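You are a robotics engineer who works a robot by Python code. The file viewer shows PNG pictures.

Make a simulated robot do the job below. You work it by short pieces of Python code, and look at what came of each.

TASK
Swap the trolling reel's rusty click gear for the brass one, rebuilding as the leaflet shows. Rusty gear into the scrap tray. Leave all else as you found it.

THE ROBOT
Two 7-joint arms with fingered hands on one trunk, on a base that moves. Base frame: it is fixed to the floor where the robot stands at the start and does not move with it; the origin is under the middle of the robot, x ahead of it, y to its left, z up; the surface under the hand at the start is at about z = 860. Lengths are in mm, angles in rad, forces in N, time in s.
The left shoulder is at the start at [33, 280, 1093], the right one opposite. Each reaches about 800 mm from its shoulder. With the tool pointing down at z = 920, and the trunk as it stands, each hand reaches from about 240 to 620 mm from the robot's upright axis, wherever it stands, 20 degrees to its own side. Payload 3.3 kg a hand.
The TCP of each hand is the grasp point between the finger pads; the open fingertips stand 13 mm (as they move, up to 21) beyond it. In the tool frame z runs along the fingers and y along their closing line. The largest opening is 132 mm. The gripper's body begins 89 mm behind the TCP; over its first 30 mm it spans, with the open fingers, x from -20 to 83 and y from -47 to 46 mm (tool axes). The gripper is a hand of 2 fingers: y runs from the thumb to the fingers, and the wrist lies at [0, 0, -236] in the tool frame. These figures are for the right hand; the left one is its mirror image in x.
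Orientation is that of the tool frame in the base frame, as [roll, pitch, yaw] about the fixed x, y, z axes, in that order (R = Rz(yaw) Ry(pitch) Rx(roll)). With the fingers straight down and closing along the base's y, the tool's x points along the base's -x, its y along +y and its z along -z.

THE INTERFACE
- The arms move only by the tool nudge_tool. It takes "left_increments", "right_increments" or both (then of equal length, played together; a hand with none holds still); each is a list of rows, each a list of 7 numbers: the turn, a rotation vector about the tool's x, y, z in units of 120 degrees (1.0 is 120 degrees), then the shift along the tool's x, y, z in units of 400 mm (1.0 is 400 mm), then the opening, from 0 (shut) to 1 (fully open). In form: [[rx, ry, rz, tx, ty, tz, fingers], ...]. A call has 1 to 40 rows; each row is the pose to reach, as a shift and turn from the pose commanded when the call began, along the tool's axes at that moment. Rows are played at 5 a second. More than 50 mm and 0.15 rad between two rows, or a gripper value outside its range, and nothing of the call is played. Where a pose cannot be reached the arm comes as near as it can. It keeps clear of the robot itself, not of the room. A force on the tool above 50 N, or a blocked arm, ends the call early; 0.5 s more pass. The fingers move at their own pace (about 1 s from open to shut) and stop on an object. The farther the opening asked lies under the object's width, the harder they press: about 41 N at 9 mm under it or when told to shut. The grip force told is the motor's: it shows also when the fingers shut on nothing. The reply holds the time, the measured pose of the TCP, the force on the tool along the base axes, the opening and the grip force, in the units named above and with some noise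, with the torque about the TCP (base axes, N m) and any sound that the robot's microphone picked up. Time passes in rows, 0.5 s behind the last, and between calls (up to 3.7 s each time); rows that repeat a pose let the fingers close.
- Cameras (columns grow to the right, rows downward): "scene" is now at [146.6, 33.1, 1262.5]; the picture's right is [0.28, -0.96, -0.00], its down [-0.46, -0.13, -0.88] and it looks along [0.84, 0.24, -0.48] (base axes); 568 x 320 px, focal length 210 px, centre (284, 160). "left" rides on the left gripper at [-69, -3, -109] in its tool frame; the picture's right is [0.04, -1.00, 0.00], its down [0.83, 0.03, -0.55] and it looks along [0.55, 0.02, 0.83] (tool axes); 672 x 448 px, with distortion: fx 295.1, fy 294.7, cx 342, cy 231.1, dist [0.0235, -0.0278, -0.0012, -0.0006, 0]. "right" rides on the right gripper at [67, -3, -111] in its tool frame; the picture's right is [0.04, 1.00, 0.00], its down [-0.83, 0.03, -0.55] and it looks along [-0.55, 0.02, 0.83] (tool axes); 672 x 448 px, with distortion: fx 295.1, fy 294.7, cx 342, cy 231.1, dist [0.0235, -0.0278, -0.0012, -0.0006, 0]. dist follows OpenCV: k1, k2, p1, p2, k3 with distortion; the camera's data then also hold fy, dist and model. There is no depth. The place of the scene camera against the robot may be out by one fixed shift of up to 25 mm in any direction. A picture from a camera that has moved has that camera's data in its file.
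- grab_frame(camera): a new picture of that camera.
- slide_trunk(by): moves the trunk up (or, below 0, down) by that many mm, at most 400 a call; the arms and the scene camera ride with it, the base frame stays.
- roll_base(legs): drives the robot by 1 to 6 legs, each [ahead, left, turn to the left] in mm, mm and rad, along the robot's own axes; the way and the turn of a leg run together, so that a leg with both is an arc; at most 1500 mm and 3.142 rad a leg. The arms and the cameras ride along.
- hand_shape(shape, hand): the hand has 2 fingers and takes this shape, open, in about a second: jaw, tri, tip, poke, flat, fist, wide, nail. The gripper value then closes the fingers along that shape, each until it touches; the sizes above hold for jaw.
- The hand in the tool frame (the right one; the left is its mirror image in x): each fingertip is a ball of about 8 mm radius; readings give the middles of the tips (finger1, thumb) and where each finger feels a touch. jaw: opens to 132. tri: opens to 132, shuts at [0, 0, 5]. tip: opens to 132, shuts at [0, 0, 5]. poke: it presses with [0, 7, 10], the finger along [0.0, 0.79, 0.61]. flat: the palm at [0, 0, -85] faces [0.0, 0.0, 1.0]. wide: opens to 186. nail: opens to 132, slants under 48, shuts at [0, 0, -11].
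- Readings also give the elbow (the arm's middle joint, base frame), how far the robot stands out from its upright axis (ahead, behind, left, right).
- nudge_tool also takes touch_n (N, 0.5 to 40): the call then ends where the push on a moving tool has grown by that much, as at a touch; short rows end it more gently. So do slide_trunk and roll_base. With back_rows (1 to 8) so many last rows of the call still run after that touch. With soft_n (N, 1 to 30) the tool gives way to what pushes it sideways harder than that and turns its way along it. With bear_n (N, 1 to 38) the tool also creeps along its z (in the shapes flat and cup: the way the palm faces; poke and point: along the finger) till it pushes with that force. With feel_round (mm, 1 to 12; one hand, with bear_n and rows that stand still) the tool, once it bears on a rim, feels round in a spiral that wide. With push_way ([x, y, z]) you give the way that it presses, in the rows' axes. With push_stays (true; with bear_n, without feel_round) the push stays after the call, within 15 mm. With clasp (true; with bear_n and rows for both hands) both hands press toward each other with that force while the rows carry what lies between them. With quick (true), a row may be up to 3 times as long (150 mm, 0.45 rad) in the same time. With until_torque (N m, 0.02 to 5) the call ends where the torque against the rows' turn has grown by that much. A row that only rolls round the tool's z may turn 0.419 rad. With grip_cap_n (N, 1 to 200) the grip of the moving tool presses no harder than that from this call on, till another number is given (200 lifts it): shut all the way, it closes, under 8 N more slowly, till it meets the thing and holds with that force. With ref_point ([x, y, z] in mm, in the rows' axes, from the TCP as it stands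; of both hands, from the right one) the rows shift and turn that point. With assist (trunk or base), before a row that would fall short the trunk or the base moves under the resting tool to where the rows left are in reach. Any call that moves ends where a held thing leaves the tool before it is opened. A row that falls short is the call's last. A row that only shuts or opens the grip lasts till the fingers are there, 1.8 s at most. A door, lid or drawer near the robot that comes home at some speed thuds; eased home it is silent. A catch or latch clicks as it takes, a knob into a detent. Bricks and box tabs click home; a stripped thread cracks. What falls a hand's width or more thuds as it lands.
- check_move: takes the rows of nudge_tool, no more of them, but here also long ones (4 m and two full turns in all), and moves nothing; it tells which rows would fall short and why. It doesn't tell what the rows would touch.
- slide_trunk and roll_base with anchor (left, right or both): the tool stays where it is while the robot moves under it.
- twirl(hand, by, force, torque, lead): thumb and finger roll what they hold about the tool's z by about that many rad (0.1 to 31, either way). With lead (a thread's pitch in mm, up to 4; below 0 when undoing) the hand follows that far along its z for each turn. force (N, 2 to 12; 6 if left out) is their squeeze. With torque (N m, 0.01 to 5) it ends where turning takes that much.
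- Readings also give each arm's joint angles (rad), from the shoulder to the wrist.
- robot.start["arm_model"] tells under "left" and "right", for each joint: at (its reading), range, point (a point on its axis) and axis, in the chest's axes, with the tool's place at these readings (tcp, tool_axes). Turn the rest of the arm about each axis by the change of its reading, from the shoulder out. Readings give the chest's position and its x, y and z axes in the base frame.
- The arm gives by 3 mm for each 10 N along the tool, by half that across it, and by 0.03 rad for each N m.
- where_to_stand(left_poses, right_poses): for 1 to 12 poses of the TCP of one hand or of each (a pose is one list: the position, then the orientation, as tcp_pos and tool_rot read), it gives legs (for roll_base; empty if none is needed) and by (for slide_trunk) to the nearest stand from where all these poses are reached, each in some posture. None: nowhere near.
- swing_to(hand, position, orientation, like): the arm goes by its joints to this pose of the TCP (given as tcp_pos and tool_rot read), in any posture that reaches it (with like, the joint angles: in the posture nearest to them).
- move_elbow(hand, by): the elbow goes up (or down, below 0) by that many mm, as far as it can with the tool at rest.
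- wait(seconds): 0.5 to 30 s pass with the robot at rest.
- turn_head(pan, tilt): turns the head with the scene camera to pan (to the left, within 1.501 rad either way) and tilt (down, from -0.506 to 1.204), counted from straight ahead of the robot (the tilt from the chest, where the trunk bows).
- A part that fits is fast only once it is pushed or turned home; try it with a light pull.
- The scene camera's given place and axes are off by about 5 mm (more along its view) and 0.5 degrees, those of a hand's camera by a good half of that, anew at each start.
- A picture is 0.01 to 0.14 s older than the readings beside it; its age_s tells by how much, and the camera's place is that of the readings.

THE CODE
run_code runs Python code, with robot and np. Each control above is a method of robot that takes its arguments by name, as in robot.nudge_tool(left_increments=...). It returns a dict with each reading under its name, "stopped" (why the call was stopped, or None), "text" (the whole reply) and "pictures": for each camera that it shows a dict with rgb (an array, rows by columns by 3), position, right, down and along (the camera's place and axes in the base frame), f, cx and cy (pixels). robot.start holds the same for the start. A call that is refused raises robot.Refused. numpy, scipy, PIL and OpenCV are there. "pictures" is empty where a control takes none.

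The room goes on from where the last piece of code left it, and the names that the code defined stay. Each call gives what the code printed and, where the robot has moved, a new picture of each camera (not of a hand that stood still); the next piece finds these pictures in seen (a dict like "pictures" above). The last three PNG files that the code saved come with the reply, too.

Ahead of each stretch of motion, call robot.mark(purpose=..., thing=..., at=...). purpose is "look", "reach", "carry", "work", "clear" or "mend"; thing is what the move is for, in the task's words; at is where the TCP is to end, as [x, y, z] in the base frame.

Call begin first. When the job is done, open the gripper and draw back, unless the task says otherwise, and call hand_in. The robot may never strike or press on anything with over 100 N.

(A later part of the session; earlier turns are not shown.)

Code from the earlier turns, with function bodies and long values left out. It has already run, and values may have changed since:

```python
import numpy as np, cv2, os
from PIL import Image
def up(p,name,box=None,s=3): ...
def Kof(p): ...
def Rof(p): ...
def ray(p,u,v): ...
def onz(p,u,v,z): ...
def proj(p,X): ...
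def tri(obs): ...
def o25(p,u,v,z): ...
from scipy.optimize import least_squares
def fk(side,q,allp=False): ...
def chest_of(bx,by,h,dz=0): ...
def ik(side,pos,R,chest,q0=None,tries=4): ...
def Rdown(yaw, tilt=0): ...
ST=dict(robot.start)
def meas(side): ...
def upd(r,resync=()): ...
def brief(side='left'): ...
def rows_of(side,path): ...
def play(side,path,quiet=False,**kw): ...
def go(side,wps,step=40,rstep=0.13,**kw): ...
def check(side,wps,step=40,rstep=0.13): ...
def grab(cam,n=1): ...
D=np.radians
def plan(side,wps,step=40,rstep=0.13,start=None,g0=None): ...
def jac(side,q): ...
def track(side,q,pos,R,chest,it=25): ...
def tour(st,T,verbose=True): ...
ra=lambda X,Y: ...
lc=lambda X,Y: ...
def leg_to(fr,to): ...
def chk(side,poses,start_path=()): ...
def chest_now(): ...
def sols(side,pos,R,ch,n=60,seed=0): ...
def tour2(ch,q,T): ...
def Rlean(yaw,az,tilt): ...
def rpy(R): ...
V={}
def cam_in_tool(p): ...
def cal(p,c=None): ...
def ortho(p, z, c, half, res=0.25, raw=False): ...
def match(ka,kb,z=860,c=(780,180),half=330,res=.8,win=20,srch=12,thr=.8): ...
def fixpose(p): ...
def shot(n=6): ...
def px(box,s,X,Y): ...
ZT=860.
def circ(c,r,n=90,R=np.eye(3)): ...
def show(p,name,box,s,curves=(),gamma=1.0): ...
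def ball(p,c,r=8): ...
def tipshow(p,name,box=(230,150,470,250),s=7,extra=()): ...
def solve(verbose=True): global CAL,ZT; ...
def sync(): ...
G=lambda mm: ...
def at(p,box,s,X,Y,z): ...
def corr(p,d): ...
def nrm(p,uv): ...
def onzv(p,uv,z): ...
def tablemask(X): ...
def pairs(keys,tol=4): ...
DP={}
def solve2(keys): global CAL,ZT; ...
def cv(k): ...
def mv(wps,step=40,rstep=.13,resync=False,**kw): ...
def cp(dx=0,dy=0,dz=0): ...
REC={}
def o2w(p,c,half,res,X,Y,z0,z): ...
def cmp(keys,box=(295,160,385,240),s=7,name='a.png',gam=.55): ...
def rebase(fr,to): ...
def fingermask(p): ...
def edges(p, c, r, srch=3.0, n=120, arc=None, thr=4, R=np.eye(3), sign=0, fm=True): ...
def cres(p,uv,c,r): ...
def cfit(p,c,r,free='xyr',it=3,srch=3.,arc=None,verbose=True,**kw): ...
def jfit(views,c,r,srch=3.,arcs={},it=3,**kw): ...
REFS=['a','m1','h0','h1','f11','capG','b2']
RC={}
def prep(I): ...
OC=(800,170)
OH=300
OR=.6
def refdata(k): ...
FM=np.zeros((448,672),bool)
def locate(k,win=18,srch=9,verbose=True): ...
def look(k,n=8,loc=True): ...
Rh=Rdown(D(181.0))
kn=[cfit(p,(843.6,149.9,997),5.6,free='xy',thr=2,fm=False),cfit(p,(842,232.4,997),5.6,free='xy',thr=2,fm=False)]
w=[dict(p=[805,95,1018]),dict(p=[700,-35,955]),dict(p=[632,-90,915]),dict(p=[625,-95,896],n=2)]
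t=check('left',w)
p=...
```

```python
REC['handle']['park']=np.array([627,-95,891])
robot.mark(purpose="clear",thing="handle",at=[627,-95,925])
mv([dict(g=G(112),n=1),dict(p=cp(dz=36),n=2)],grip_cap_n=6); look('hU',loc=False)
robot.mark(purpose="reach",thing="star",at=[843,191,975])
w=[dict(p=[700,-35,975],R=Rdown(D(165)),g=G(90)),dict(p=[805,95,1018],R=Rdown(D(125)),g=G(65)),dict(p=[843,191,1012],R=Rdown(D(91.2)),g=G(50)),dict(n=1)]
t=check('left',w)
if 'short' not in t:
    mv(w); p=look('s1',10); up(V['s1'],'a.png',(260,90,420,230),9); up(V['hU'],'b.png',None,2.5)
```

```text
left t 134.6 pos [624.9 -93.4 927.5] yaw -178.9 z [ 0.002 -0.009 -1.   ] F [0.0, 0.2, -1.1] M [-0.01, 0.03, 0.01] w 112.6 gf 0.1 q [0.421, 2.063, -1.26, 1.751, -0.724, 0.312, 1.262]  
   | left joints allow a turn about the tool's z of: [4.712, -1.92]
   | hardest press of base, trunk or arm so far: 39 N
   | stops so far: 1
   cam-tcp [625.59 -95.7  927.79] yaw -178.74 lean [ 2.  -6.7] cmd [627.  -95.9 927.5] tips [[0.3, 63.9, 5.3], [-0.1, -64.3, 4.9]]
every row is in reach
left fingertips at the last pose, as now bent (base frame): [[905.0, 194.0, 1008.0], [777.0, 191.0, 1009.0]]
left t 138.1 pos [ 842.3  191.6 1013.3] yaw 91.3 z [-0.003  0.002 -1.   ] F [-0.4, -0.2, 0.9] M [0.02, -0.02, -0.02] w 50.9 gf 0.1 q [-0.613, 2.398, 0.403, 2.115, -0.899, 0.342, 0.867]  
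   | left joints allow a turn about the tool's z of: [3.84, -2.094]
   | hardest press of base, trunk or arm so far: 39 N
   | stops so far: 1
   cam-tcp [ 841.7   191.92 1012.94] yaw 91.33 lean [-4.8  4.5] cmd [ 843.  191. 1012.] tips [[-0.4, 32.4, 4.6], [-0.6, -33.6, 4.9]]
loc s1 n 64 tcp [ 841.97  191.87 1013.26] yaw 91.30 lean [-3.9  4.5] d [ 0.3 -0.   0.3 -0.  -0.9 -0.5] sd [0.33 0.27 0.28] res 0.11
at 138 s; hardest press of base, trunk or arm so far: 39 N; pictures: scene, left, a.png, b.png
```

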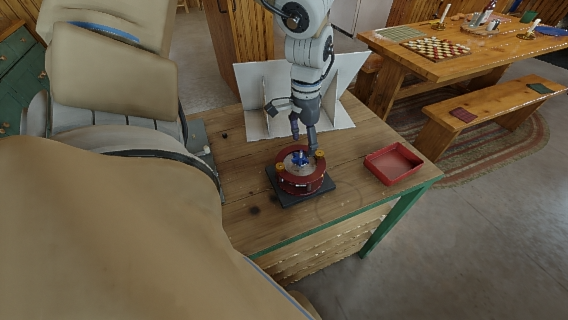

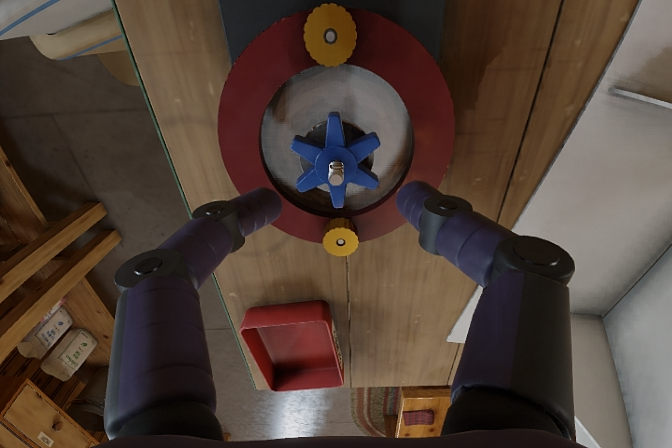

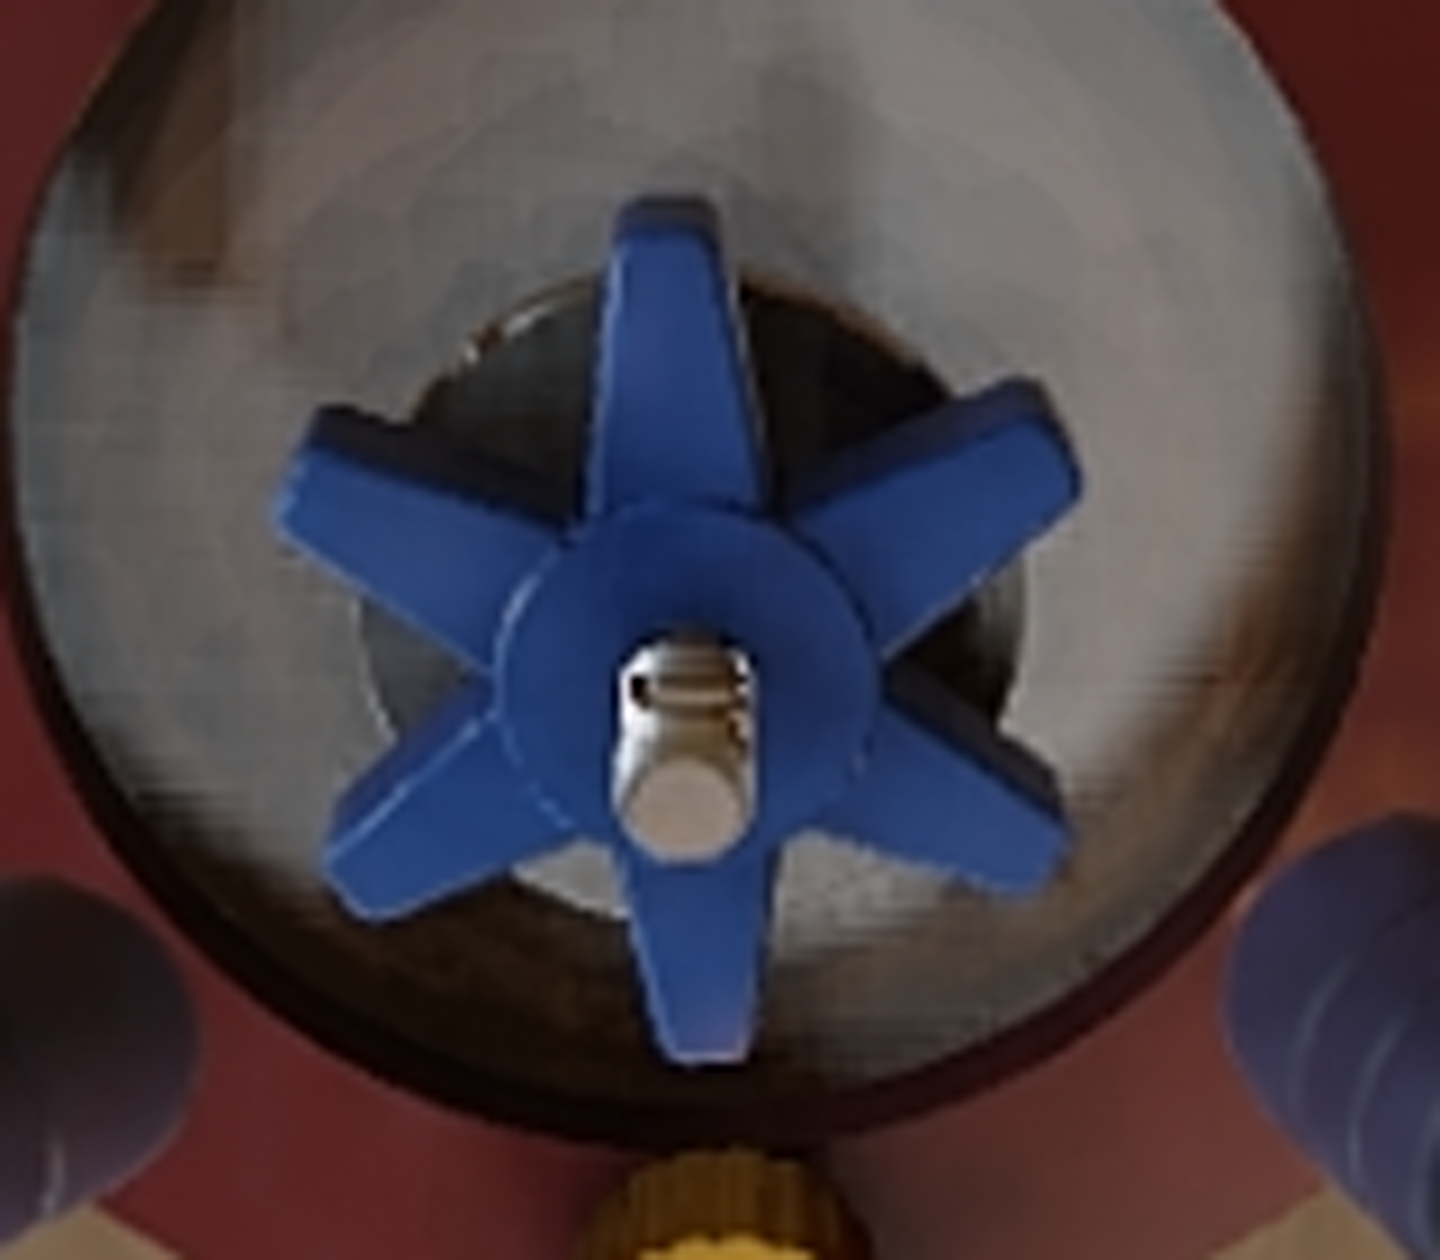

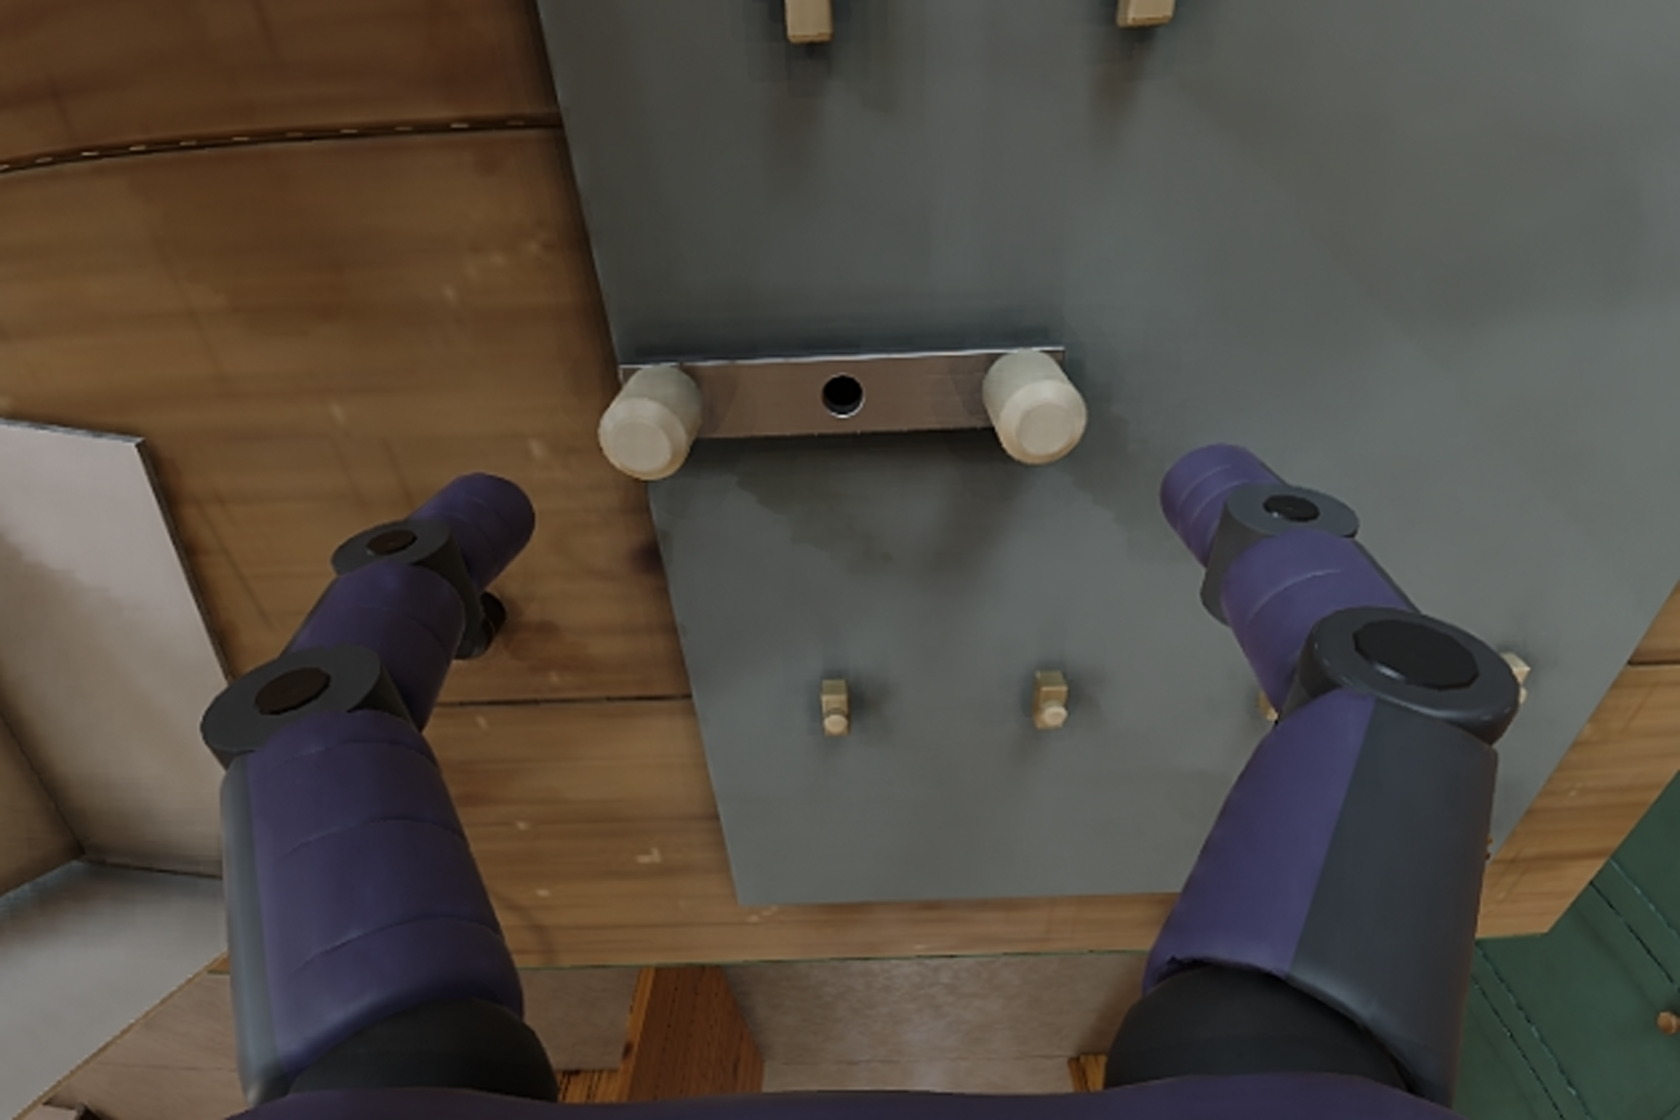

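```python
W={k:cv(k) for k in['s1','hL','h2','h1','c','a','b2']}
axt=jfit({k:W[k] for k in['s1','h2','h1']},(842.9,191.4,985.8),3.2,srch=2,thr=3,fm=False)
hub=jfit({k:W[k] for k in['s1','hL']},(842.9,191.4,969),12,srch=3,thr=2,arcs={'hL':[(-70,70)]},fm=False)
wsh=jfit({k:W[k] for k in['s1','hL','h2','c']},(842.9,191.4,958),21,srch=4,fm=False,arcs={'s1':[(-15,15),(165,195),(105,135),(45,75)],'hL':[(-15,15),(50,70),(-70,-50)],'h2':[(-15,15),(48,65),(-65,-48)],'c':[(-15,15),(165,195)]})
b_=(260,90); p=W['s1']
for z in(966,968,970): print(z,[onz(p,*px(b_,9,X,Y),z).round(1)[:2] for X,Y in[(665,232),(712,1063),(292,485),(1050,870),(1062,450),(345,895)]])
for z in(956,958,960): print(z,[onz(p,*px(b_,9,X,Y),z).round(1)[:2] for X,Y in[(668,196),(325,405),(1020,378)]],'top',[onz(p,*px(b_,9,X,Y),968).round(1)[:2] for X,Y in[(665,232),(312,450),(1030,420)]])
show(p,'a.png',(280,100,400,220),10,[(circ(axt[:3],axt[3]),(255,0,0)),(circ(hub[:3],hub[3]),(0,255,0)),(circ(wsh[:3],wsh[3]),(255,255,0))],.7)
up(V['hD'],'b.png',(300,290,460,350),10); up(V['f12'],'c.png',(0,130,190,200),9)
```

```text
jfit [843.13 191.45 985.47   3.18] mad [0.14, 0.13, 0.21]
jfit [843.13 191.17 969.19  11.57] mad [0.25, 0.1]
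jfit [842.77 191.31 956.47  21.55] mad [0.18, 0.12, 0.13, 0.21]
966 [array([843.4, 164.8]), array([842.2, 218.7]), array([866.1, 178.7]), array([819.8, 204.8]), array([820.4, 177.5]), array([865.8, 205.5])]
968 [array([843.4, 164.3]), array([842.1, 217.5]), array([865.8, 178. ]), array([820.1, 203.8]), array([820.6, 176.9]), array([865.5, 204.6])]
970 [array([843.3, 163.9]), array([842.1, 216.4]), array([865.5, 177.4]), array([820.3, 202.9]), array([820.9, 176.3]), array([865.1, 203.6])]
956 [array([843.4, 165. ]), array([865.2, 176.9]), array([822. , 176.1])] top [array([843.4, 164.3]), array([864.4, 176. ]), array([822.6, 175.2])]
958 [array([843.4, 164.6]), array([864.9, 176.3]), array([822.2, 175.6])] top [array([843.4, 164.3]), array([864.4, 176. ]), array([822.6, 175.2])]
960 [array([843.3, 164.2]), array([864.6, 175.7]), array([822.4, 175. ])] top [array([843.4, 164.3]), array([864.4, 176. ]), array([822.6, 175.2])]
at 138 s; hardest press of base, trunk or arm so far: 39 N; pictures: a.png, b.png, c.png
```

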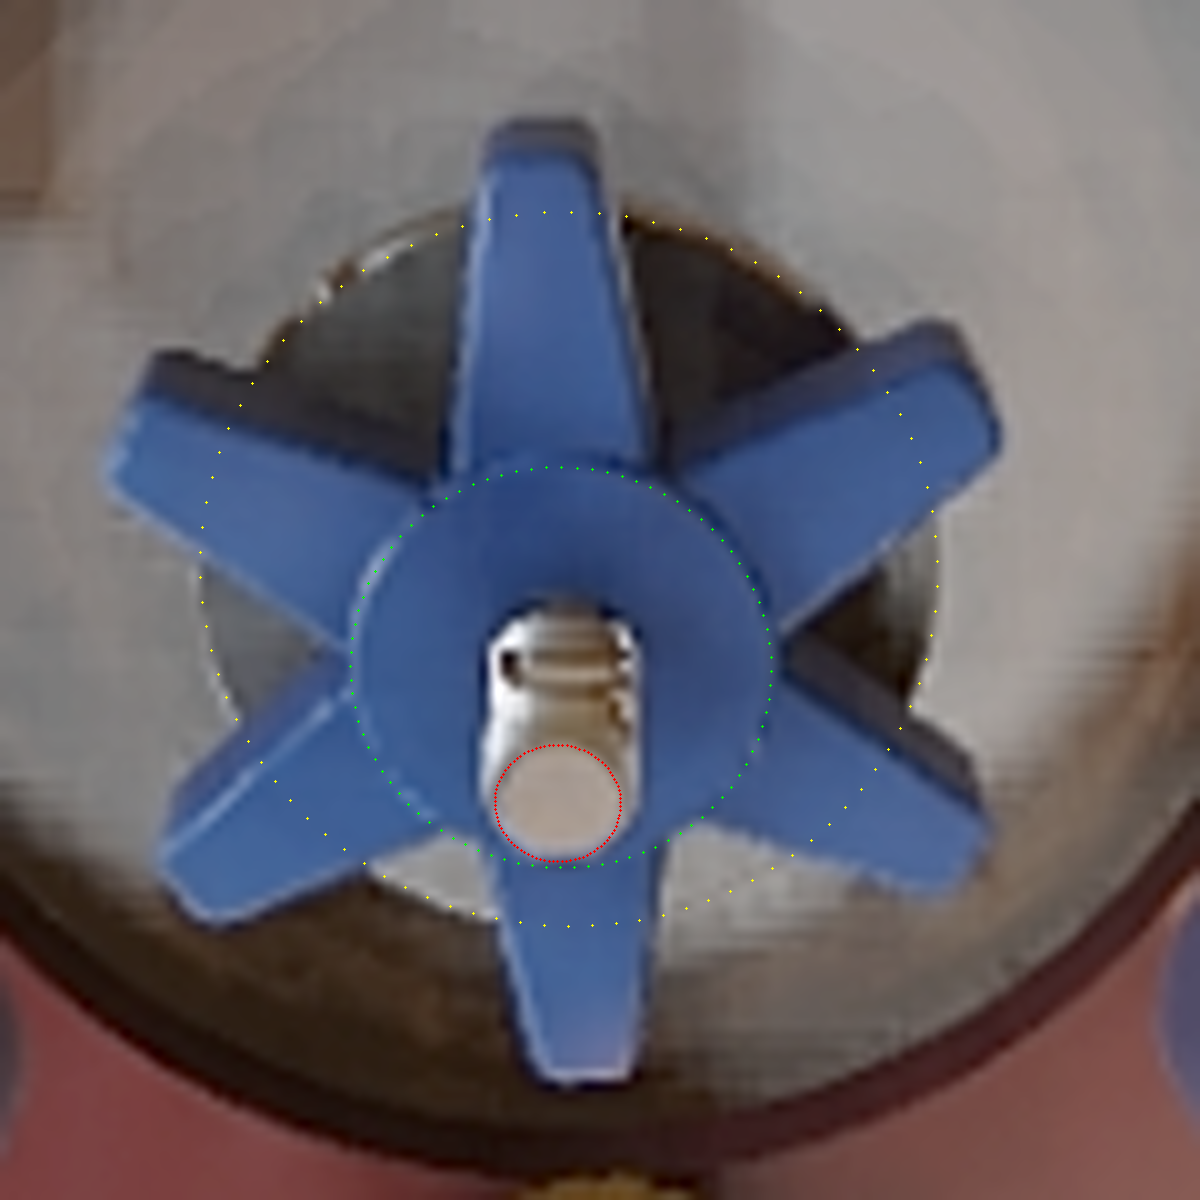

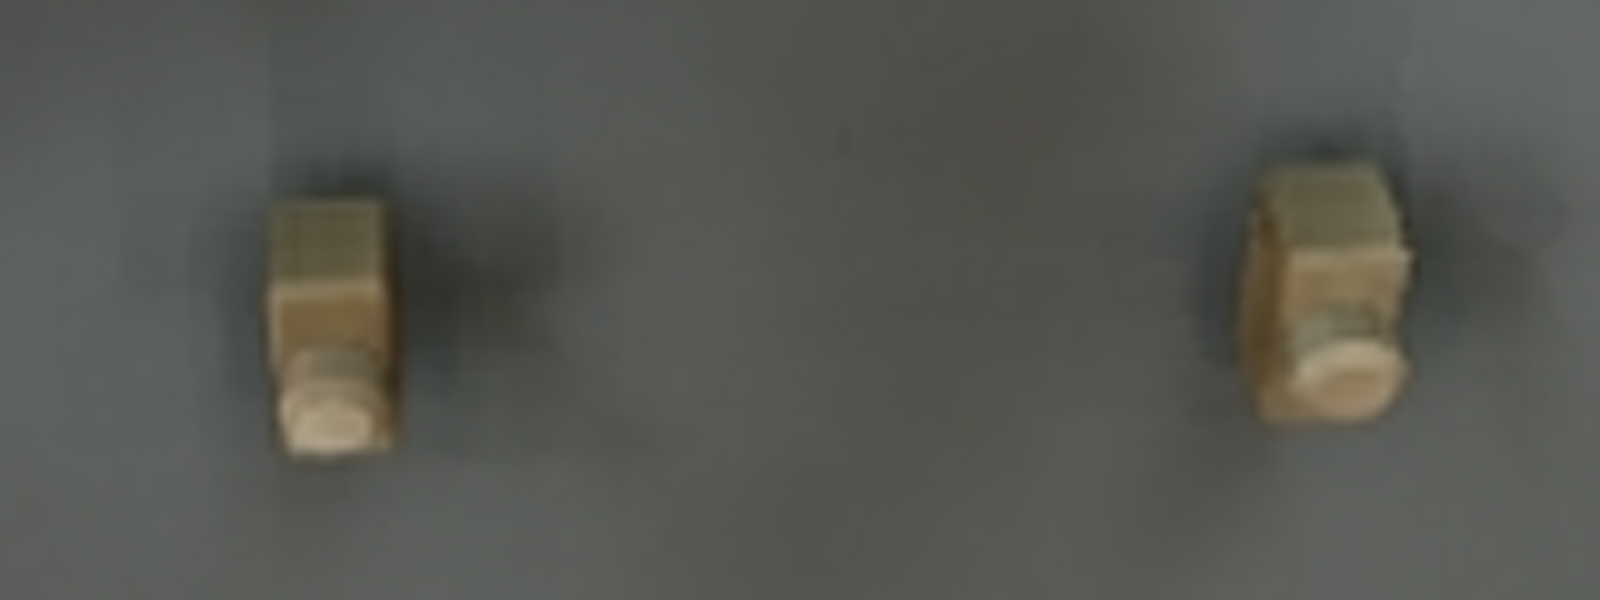

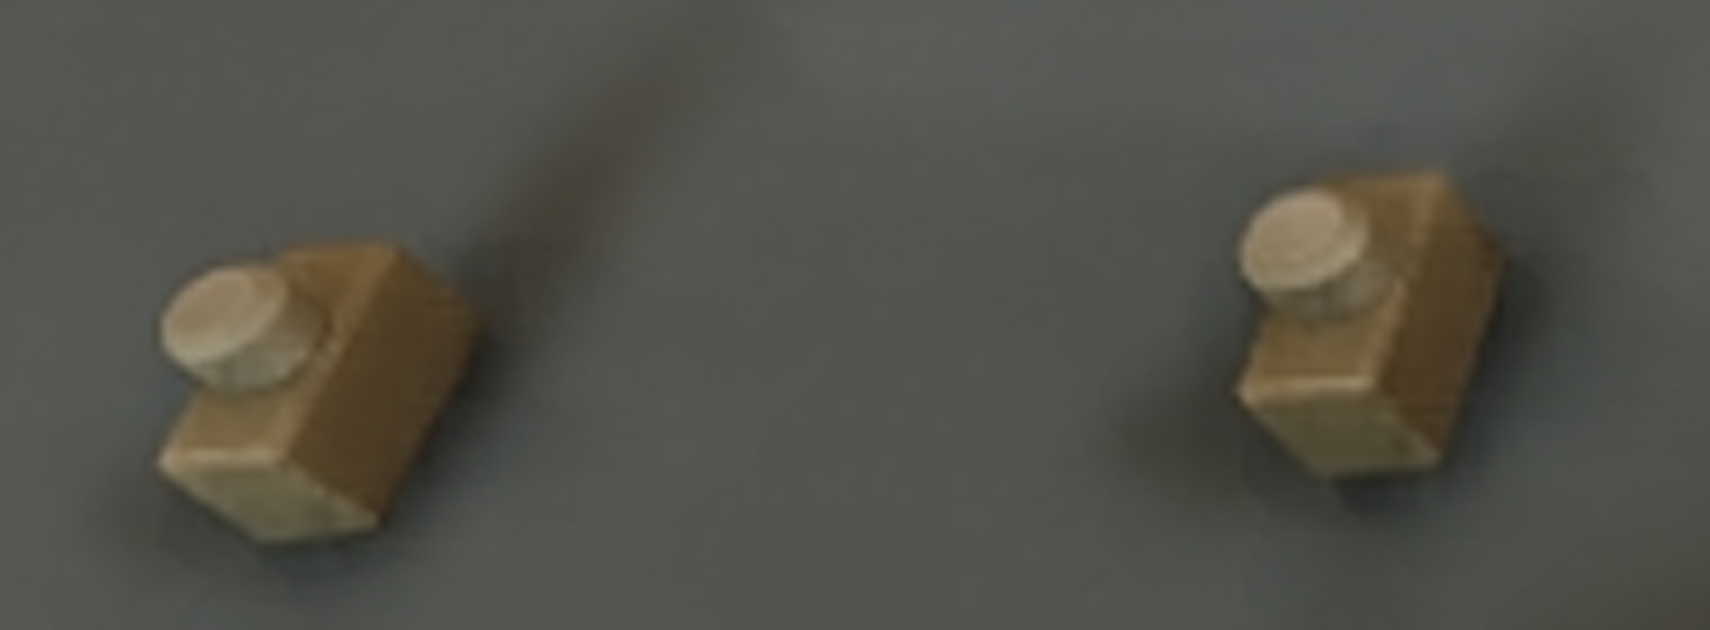

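```python
AX=np.array([843.0,191.35]); R91=Rdown(D(91.2))
mv([dict(p=[843.8,190.7,977],R=R91,n=3),dict(p=[843.8,190.7,971],n=2),dict(n=1)],touch_n=4) if False else None
mv([dict(p=[843.8,190.7,978],R=R91,n=3),dict(p=[843.8,190.7,971.5],n=2),dict(n=1)])
p=look('s2'); tipshow(corr(V['s2'],DP.get('s2',np.zeros(6))),'a.png',(230,120,450,270),7);
```

```text
left t 139.3 pos [841.3 192.7 973. ] yaw 91.3 z [-0.003  0.002 -1.   ] F [0.8, -0.1, -0.1] M [0.0, -0.01, 0.02] w 50.9 gf 0.1 q [-0.764, 2.356, 0.454, 2.098, -0.897, 0.223, 0.857]  
   | left joints allow a turn about the tool's z of: [3.84, -2.094]
   | hardest press of base, trunk or arm so far: 39 N
   | stops so far: 1
   cam-tcp [842.16 192.59 972.96] yaw 91.44 lean [-3.1  3.4] cmd [843.8 190.7 971.5] tips [[-0.4, 32.4, 4.6], [-0.6, -33.6, 4.9]]
loc s2 n 69 tcp [841.54 192.08 972.89] yaw 91.36 lean [-3.1  2.4] d [-0.6 -0.5 -0.1 -1.  -0.  -1.4] sd [0.26 0.21 0.24] res 0.12
at 139 s; hardest press of base, trunk or arm so far: 39 N; pictures: scene, left, a.png
```

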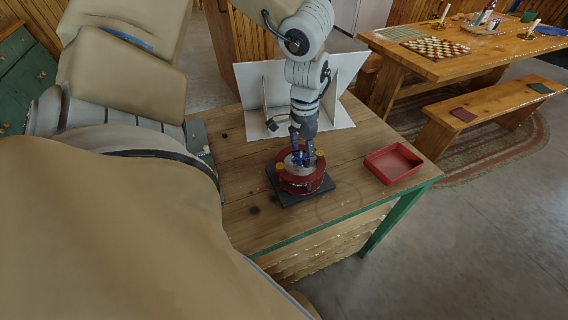

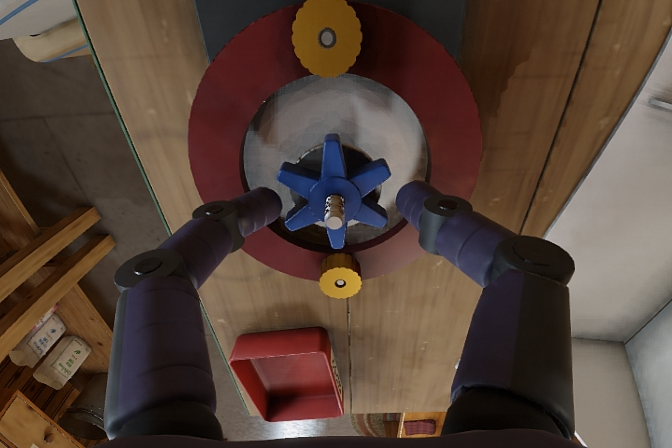

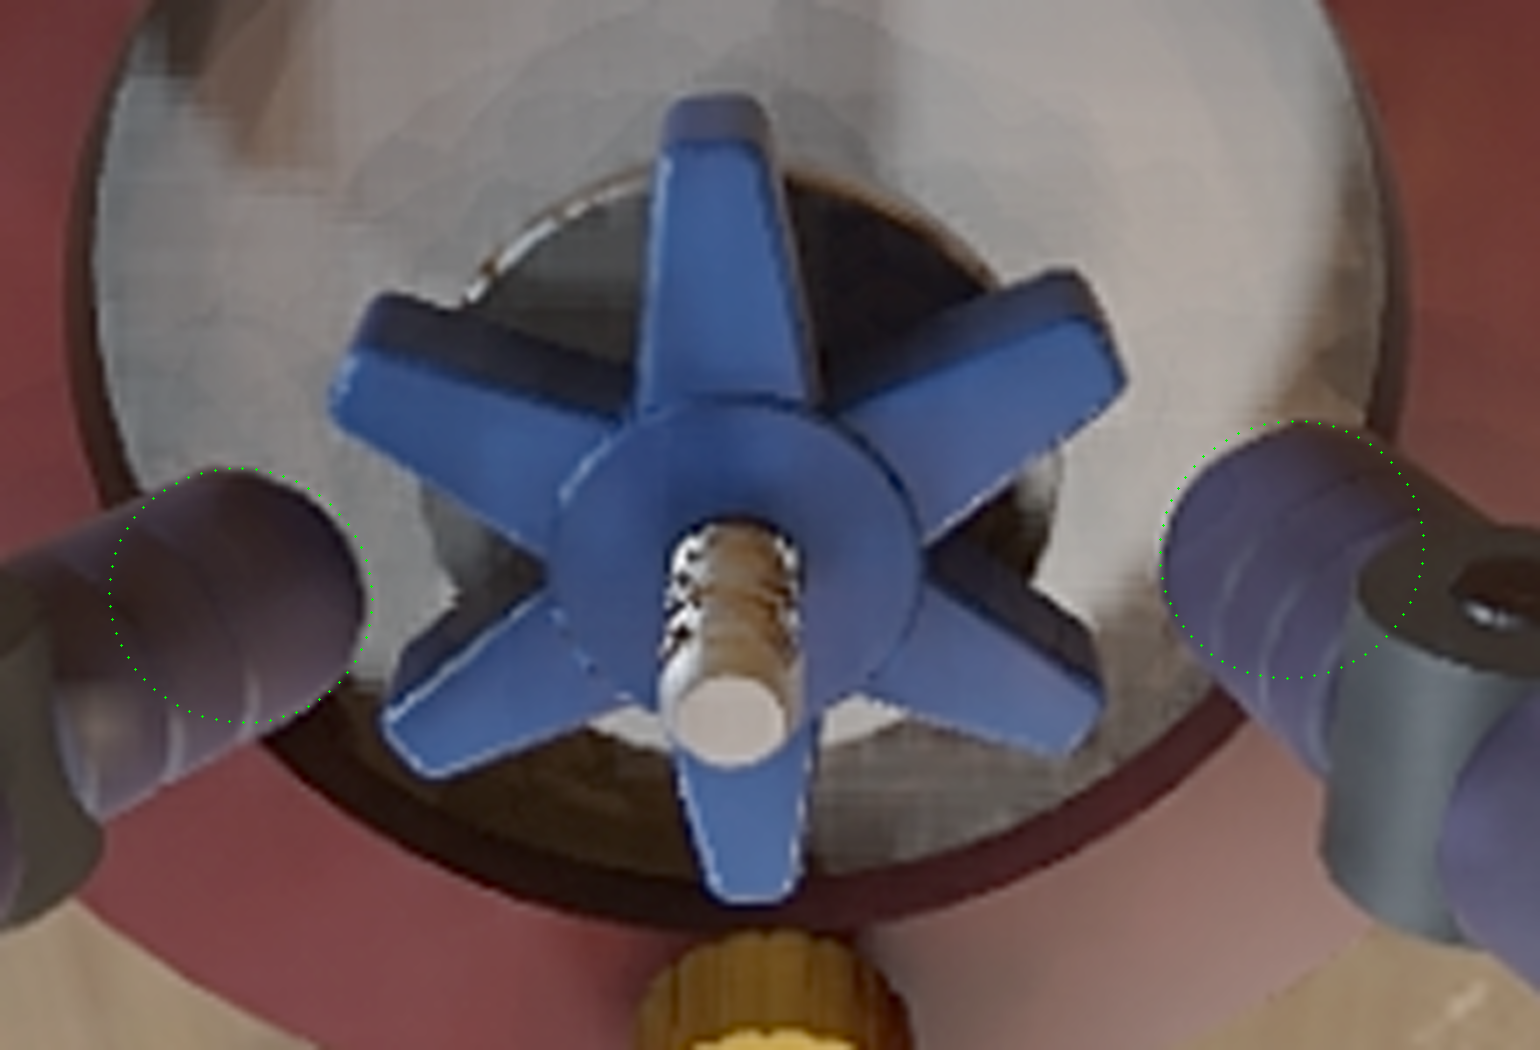

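```python
def touchline(): print([l for l in ST['text'].split('\n') if '_touch' in l])
def tshow(k,name='a.png',box=(230,120,450,270),s=7,extra=()): return tipshow(corr(V[k],DP.get(k,np.zeros(6))),name,box,s,extra)
mv([dict(p=cp(1.7,-.7,-2.6),n=1),dict(n=1),dict(g=G(15),n=1)],grip_cap_n=6); touchline()
p=look('sG'); tshow('sG');
```

```text
left t 140.9 pos [844.  190.8 970.1] yaw 91.5 z [-0.002  0.002 -1.   ] F [-1.0, -1.0, 0.8] M [0.0, -0.04, 0.02] w 23.8 gf 3.3 q [-0.773, 2.358, 0.456, 2.105, -0.892, 0.213, 0.866]  
   | left_mean force: [-0.29, -0.01, 0.3]
   | right_mean force: [0.09, -0.06, -0.06]
   | left joints allow a turn about the tool's z of: [3.84, -2.094]
   | hardest press of base, trunk or arm so far: 39 N
   | stops so far: 1
   cam-tcp [843.07 191.46 969.95] yaw 91.46 lean [-2.8  3.1] cmd [845.5 190.  968.9] tips [[0.5, 18.0, 4.8], [0.2, -18.1, 3.8]]
['left_touch: [[-0.7, 14.5, 11.3], [0.1, -16.3, 3.8]]']
loc sG n 68 tcp [843.59 191.64 970.52] yaw 91.36 lean [-2.6  2.1] d [ 0.5  0.2  0.6 -1.  -0.2 -1.7] sd [0.27 0.22 0.29] res 0.17
at 141 s; hardest press of base, trunk or arm so far: 39 N; pictures: scene, left, a.png
```

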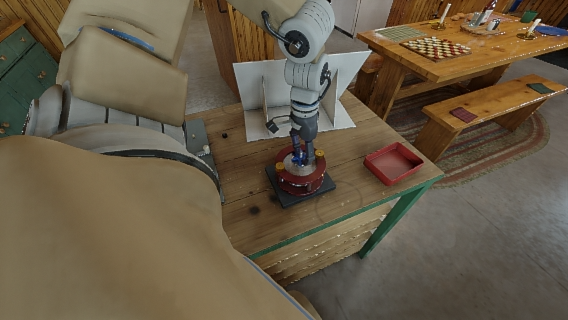

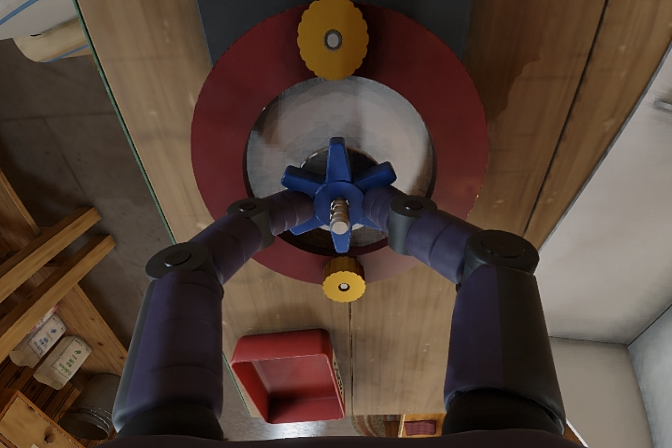

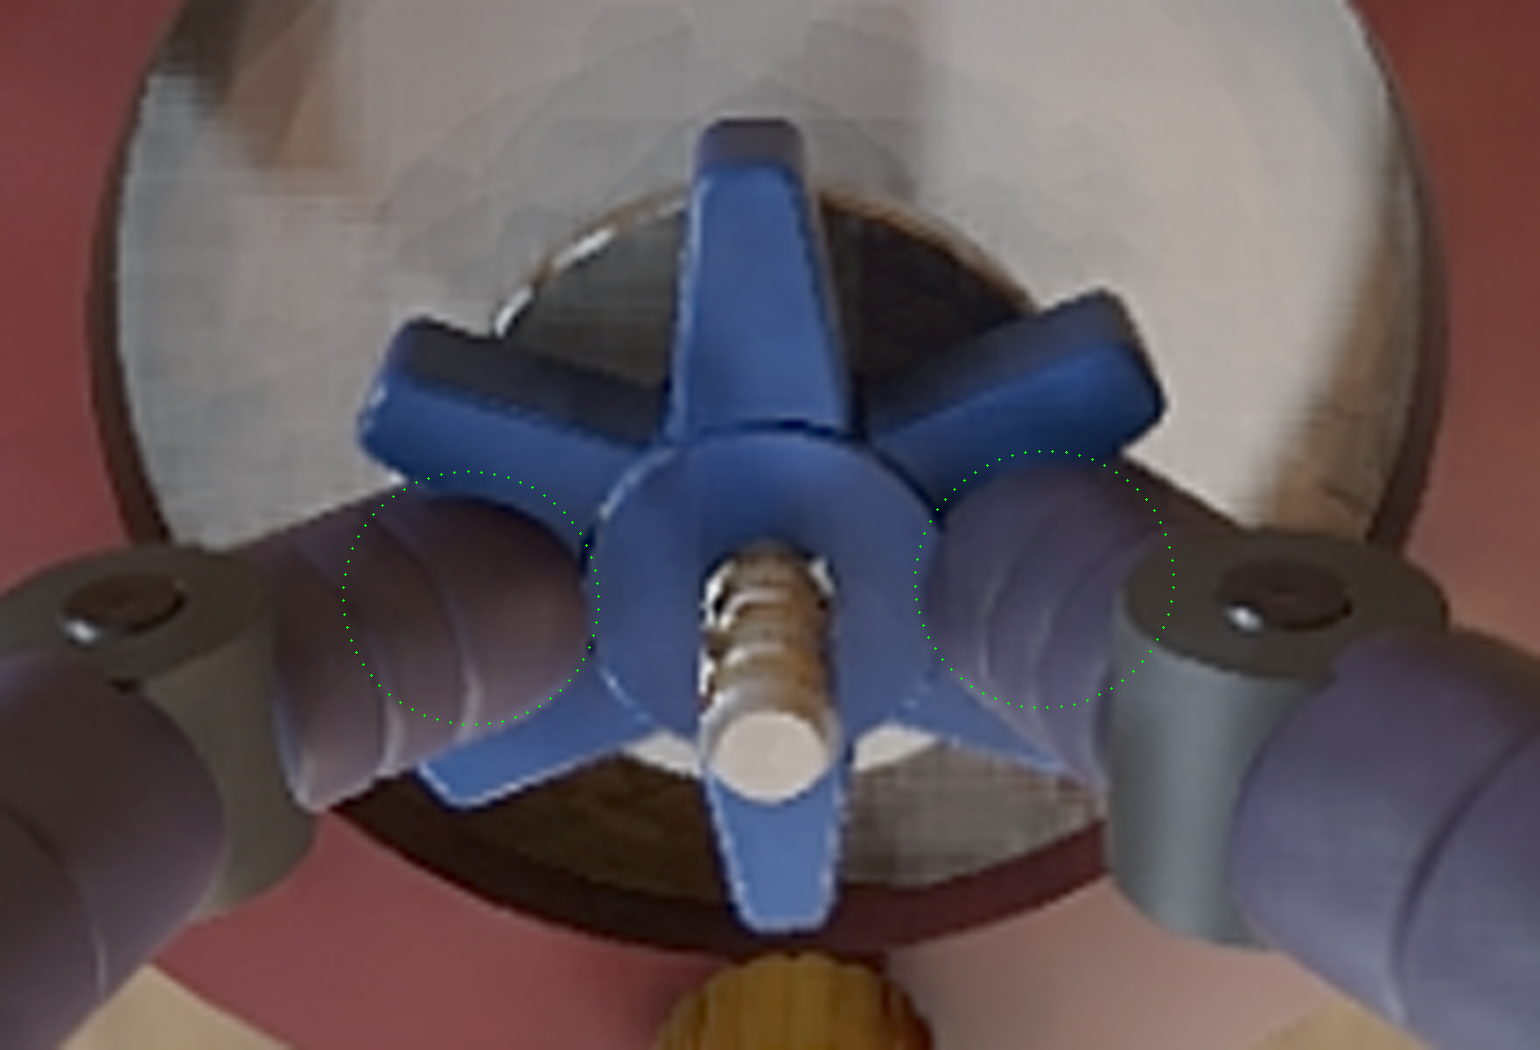

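```python
robot.mark(purpose="work",thing="star",at=[843,191,1005])
mv([dict(p=cp(dz=.8),g=0,n=1),dict(p=cp(dz=9),n=6)],touch_n=3,grip_cap_n=6); touchline()
p=look('sL'); tshow('sL');
```

```text
left t 141.9 pos [843.5 190.9 970.6] yaw 91.5 z [-0.004  0.002 -1.   ] F [-1.8, -0.7, -0.1] M [-0.01, 0.02, 0.02] w 19.4 gf 4.5 q [-0.771, 2.358, 0.456, 2.105, -0.894, 0.215, 0.866] STOP stopped in row 3 (left hand): the force on the tool changed by as much as was asked; the commanded pose now lies on the row's line, as far along as the tool got
   | left joints allow a turn about the tool's z of: [3.84, -2.094]
   | hardest press of base, trunk or arm so far: 39 N
   | stops so far: 1
   | stopped in row 3 (left hand): the force on the tool changed by as much as was asked; the commanded pose now lies on the row's line, as far along as the tool got
   cam-tcp [843.97 191.07 971.28] yaw 91.36 lean [-3.9  2.2] cmd [843.5 190.9 970.6] tips [[-0.3, 17.5, 4.7], [-0.2, -17.1, 5.4]]
['left_touch: [[-1.1, 15.5, 10.6], [0.4, -14.7, 5.3]]']
loc sL n 68 tcp [843.09 191.75 971.1 ] yaw 91.36 lean [-3.8  1.9] d [-0.9  0.7 -0.2 -0.3 -0.1  0. ] sd [0.26 0.2  0.26] res 0.15
at 142 s; hardest press of base, trunk or arm so far: 39 N; pictures: scene, left, a.png
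```

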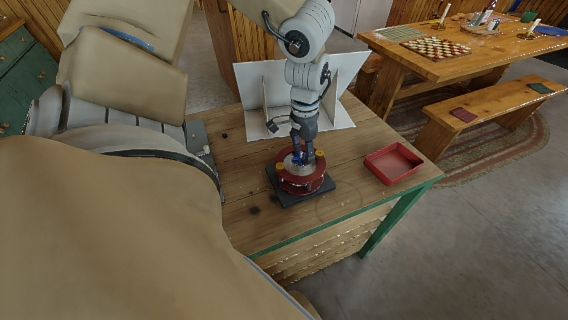

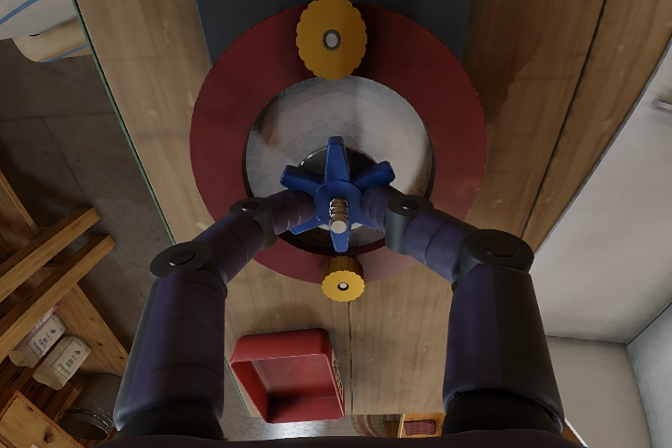

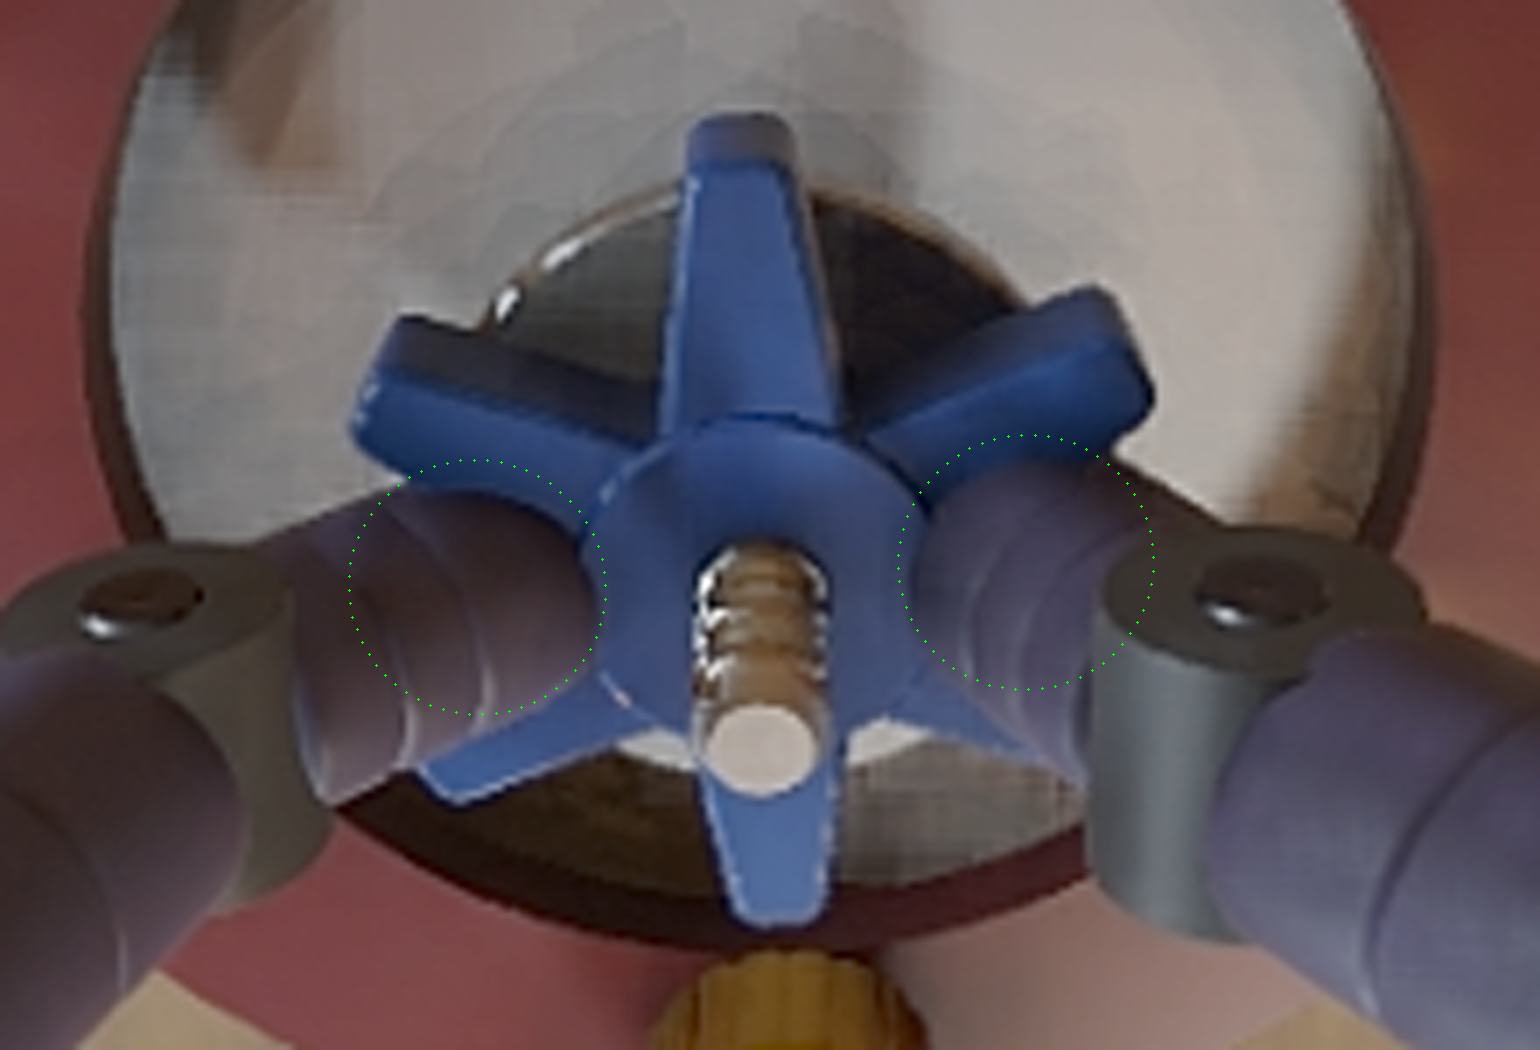

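```python
mv([dict(p=cp(-.3,0,3),n=3),dict(n=3)],grip_cap_n=6); touchline()
p=look('sL2'); tshow('sL2',box=(280,150,400,260),s=11);
print(cfit(p,(843,191.3,969.2),11.57,free='z',arc=[(235,305)],thr=2,fm=False)[0])
```

```text
left t 143.2 pos [842.  190.3 972.9] yaw 91.4 z [-0.005  0.003 -1.   ] F [-0.4, -1.4, -6.6] M [-0.04, 0.09, 0.04] w 17.2 gf 5.7 q [-0.766, 2.358, 0.456, 2.105, -0.897, 0.218, 0.866]  
   | left_mean force: [-0.18, -2.06, -6.62]
   | right_mean force: [0.06, 0.29, -0.02]
   | left joints allow a turn about the tool's z of: [3.84, -2.094]
   | hardest press of base, trunk or arm so far: 39 N
   | stops so far: 1
   cam-tcp [842.52 191.86 972.18] yaw 91.47 lean [-5.9  2.2] cmd [843.2 190.9 973.6] tips [[0.1, 17.4, 5.3], [0.3, -15.7, 3.8]]
['left_touch: [[-0.9, 16.8, 12.8], [0.3, -15.0, 4.8]]']
loc sL2 n 66 tcp [841.91 191.66 972.35] yaw 91.39 lean [-5.4  1.2] d [-0.6 -0.2  0.2 -1.  -0.5 -1.4] sd [0.27 0.22 0.28] res 0.18
fit {'x': 843.0, 'y': 191.3, 'z': 968.15, 'r': 11.57} n 21 mad 0.24
[843.    191.3   968.146]
at 143 s; hardest press of base, trunk or arm so far: 39 N; pictures: scene, a.png
```

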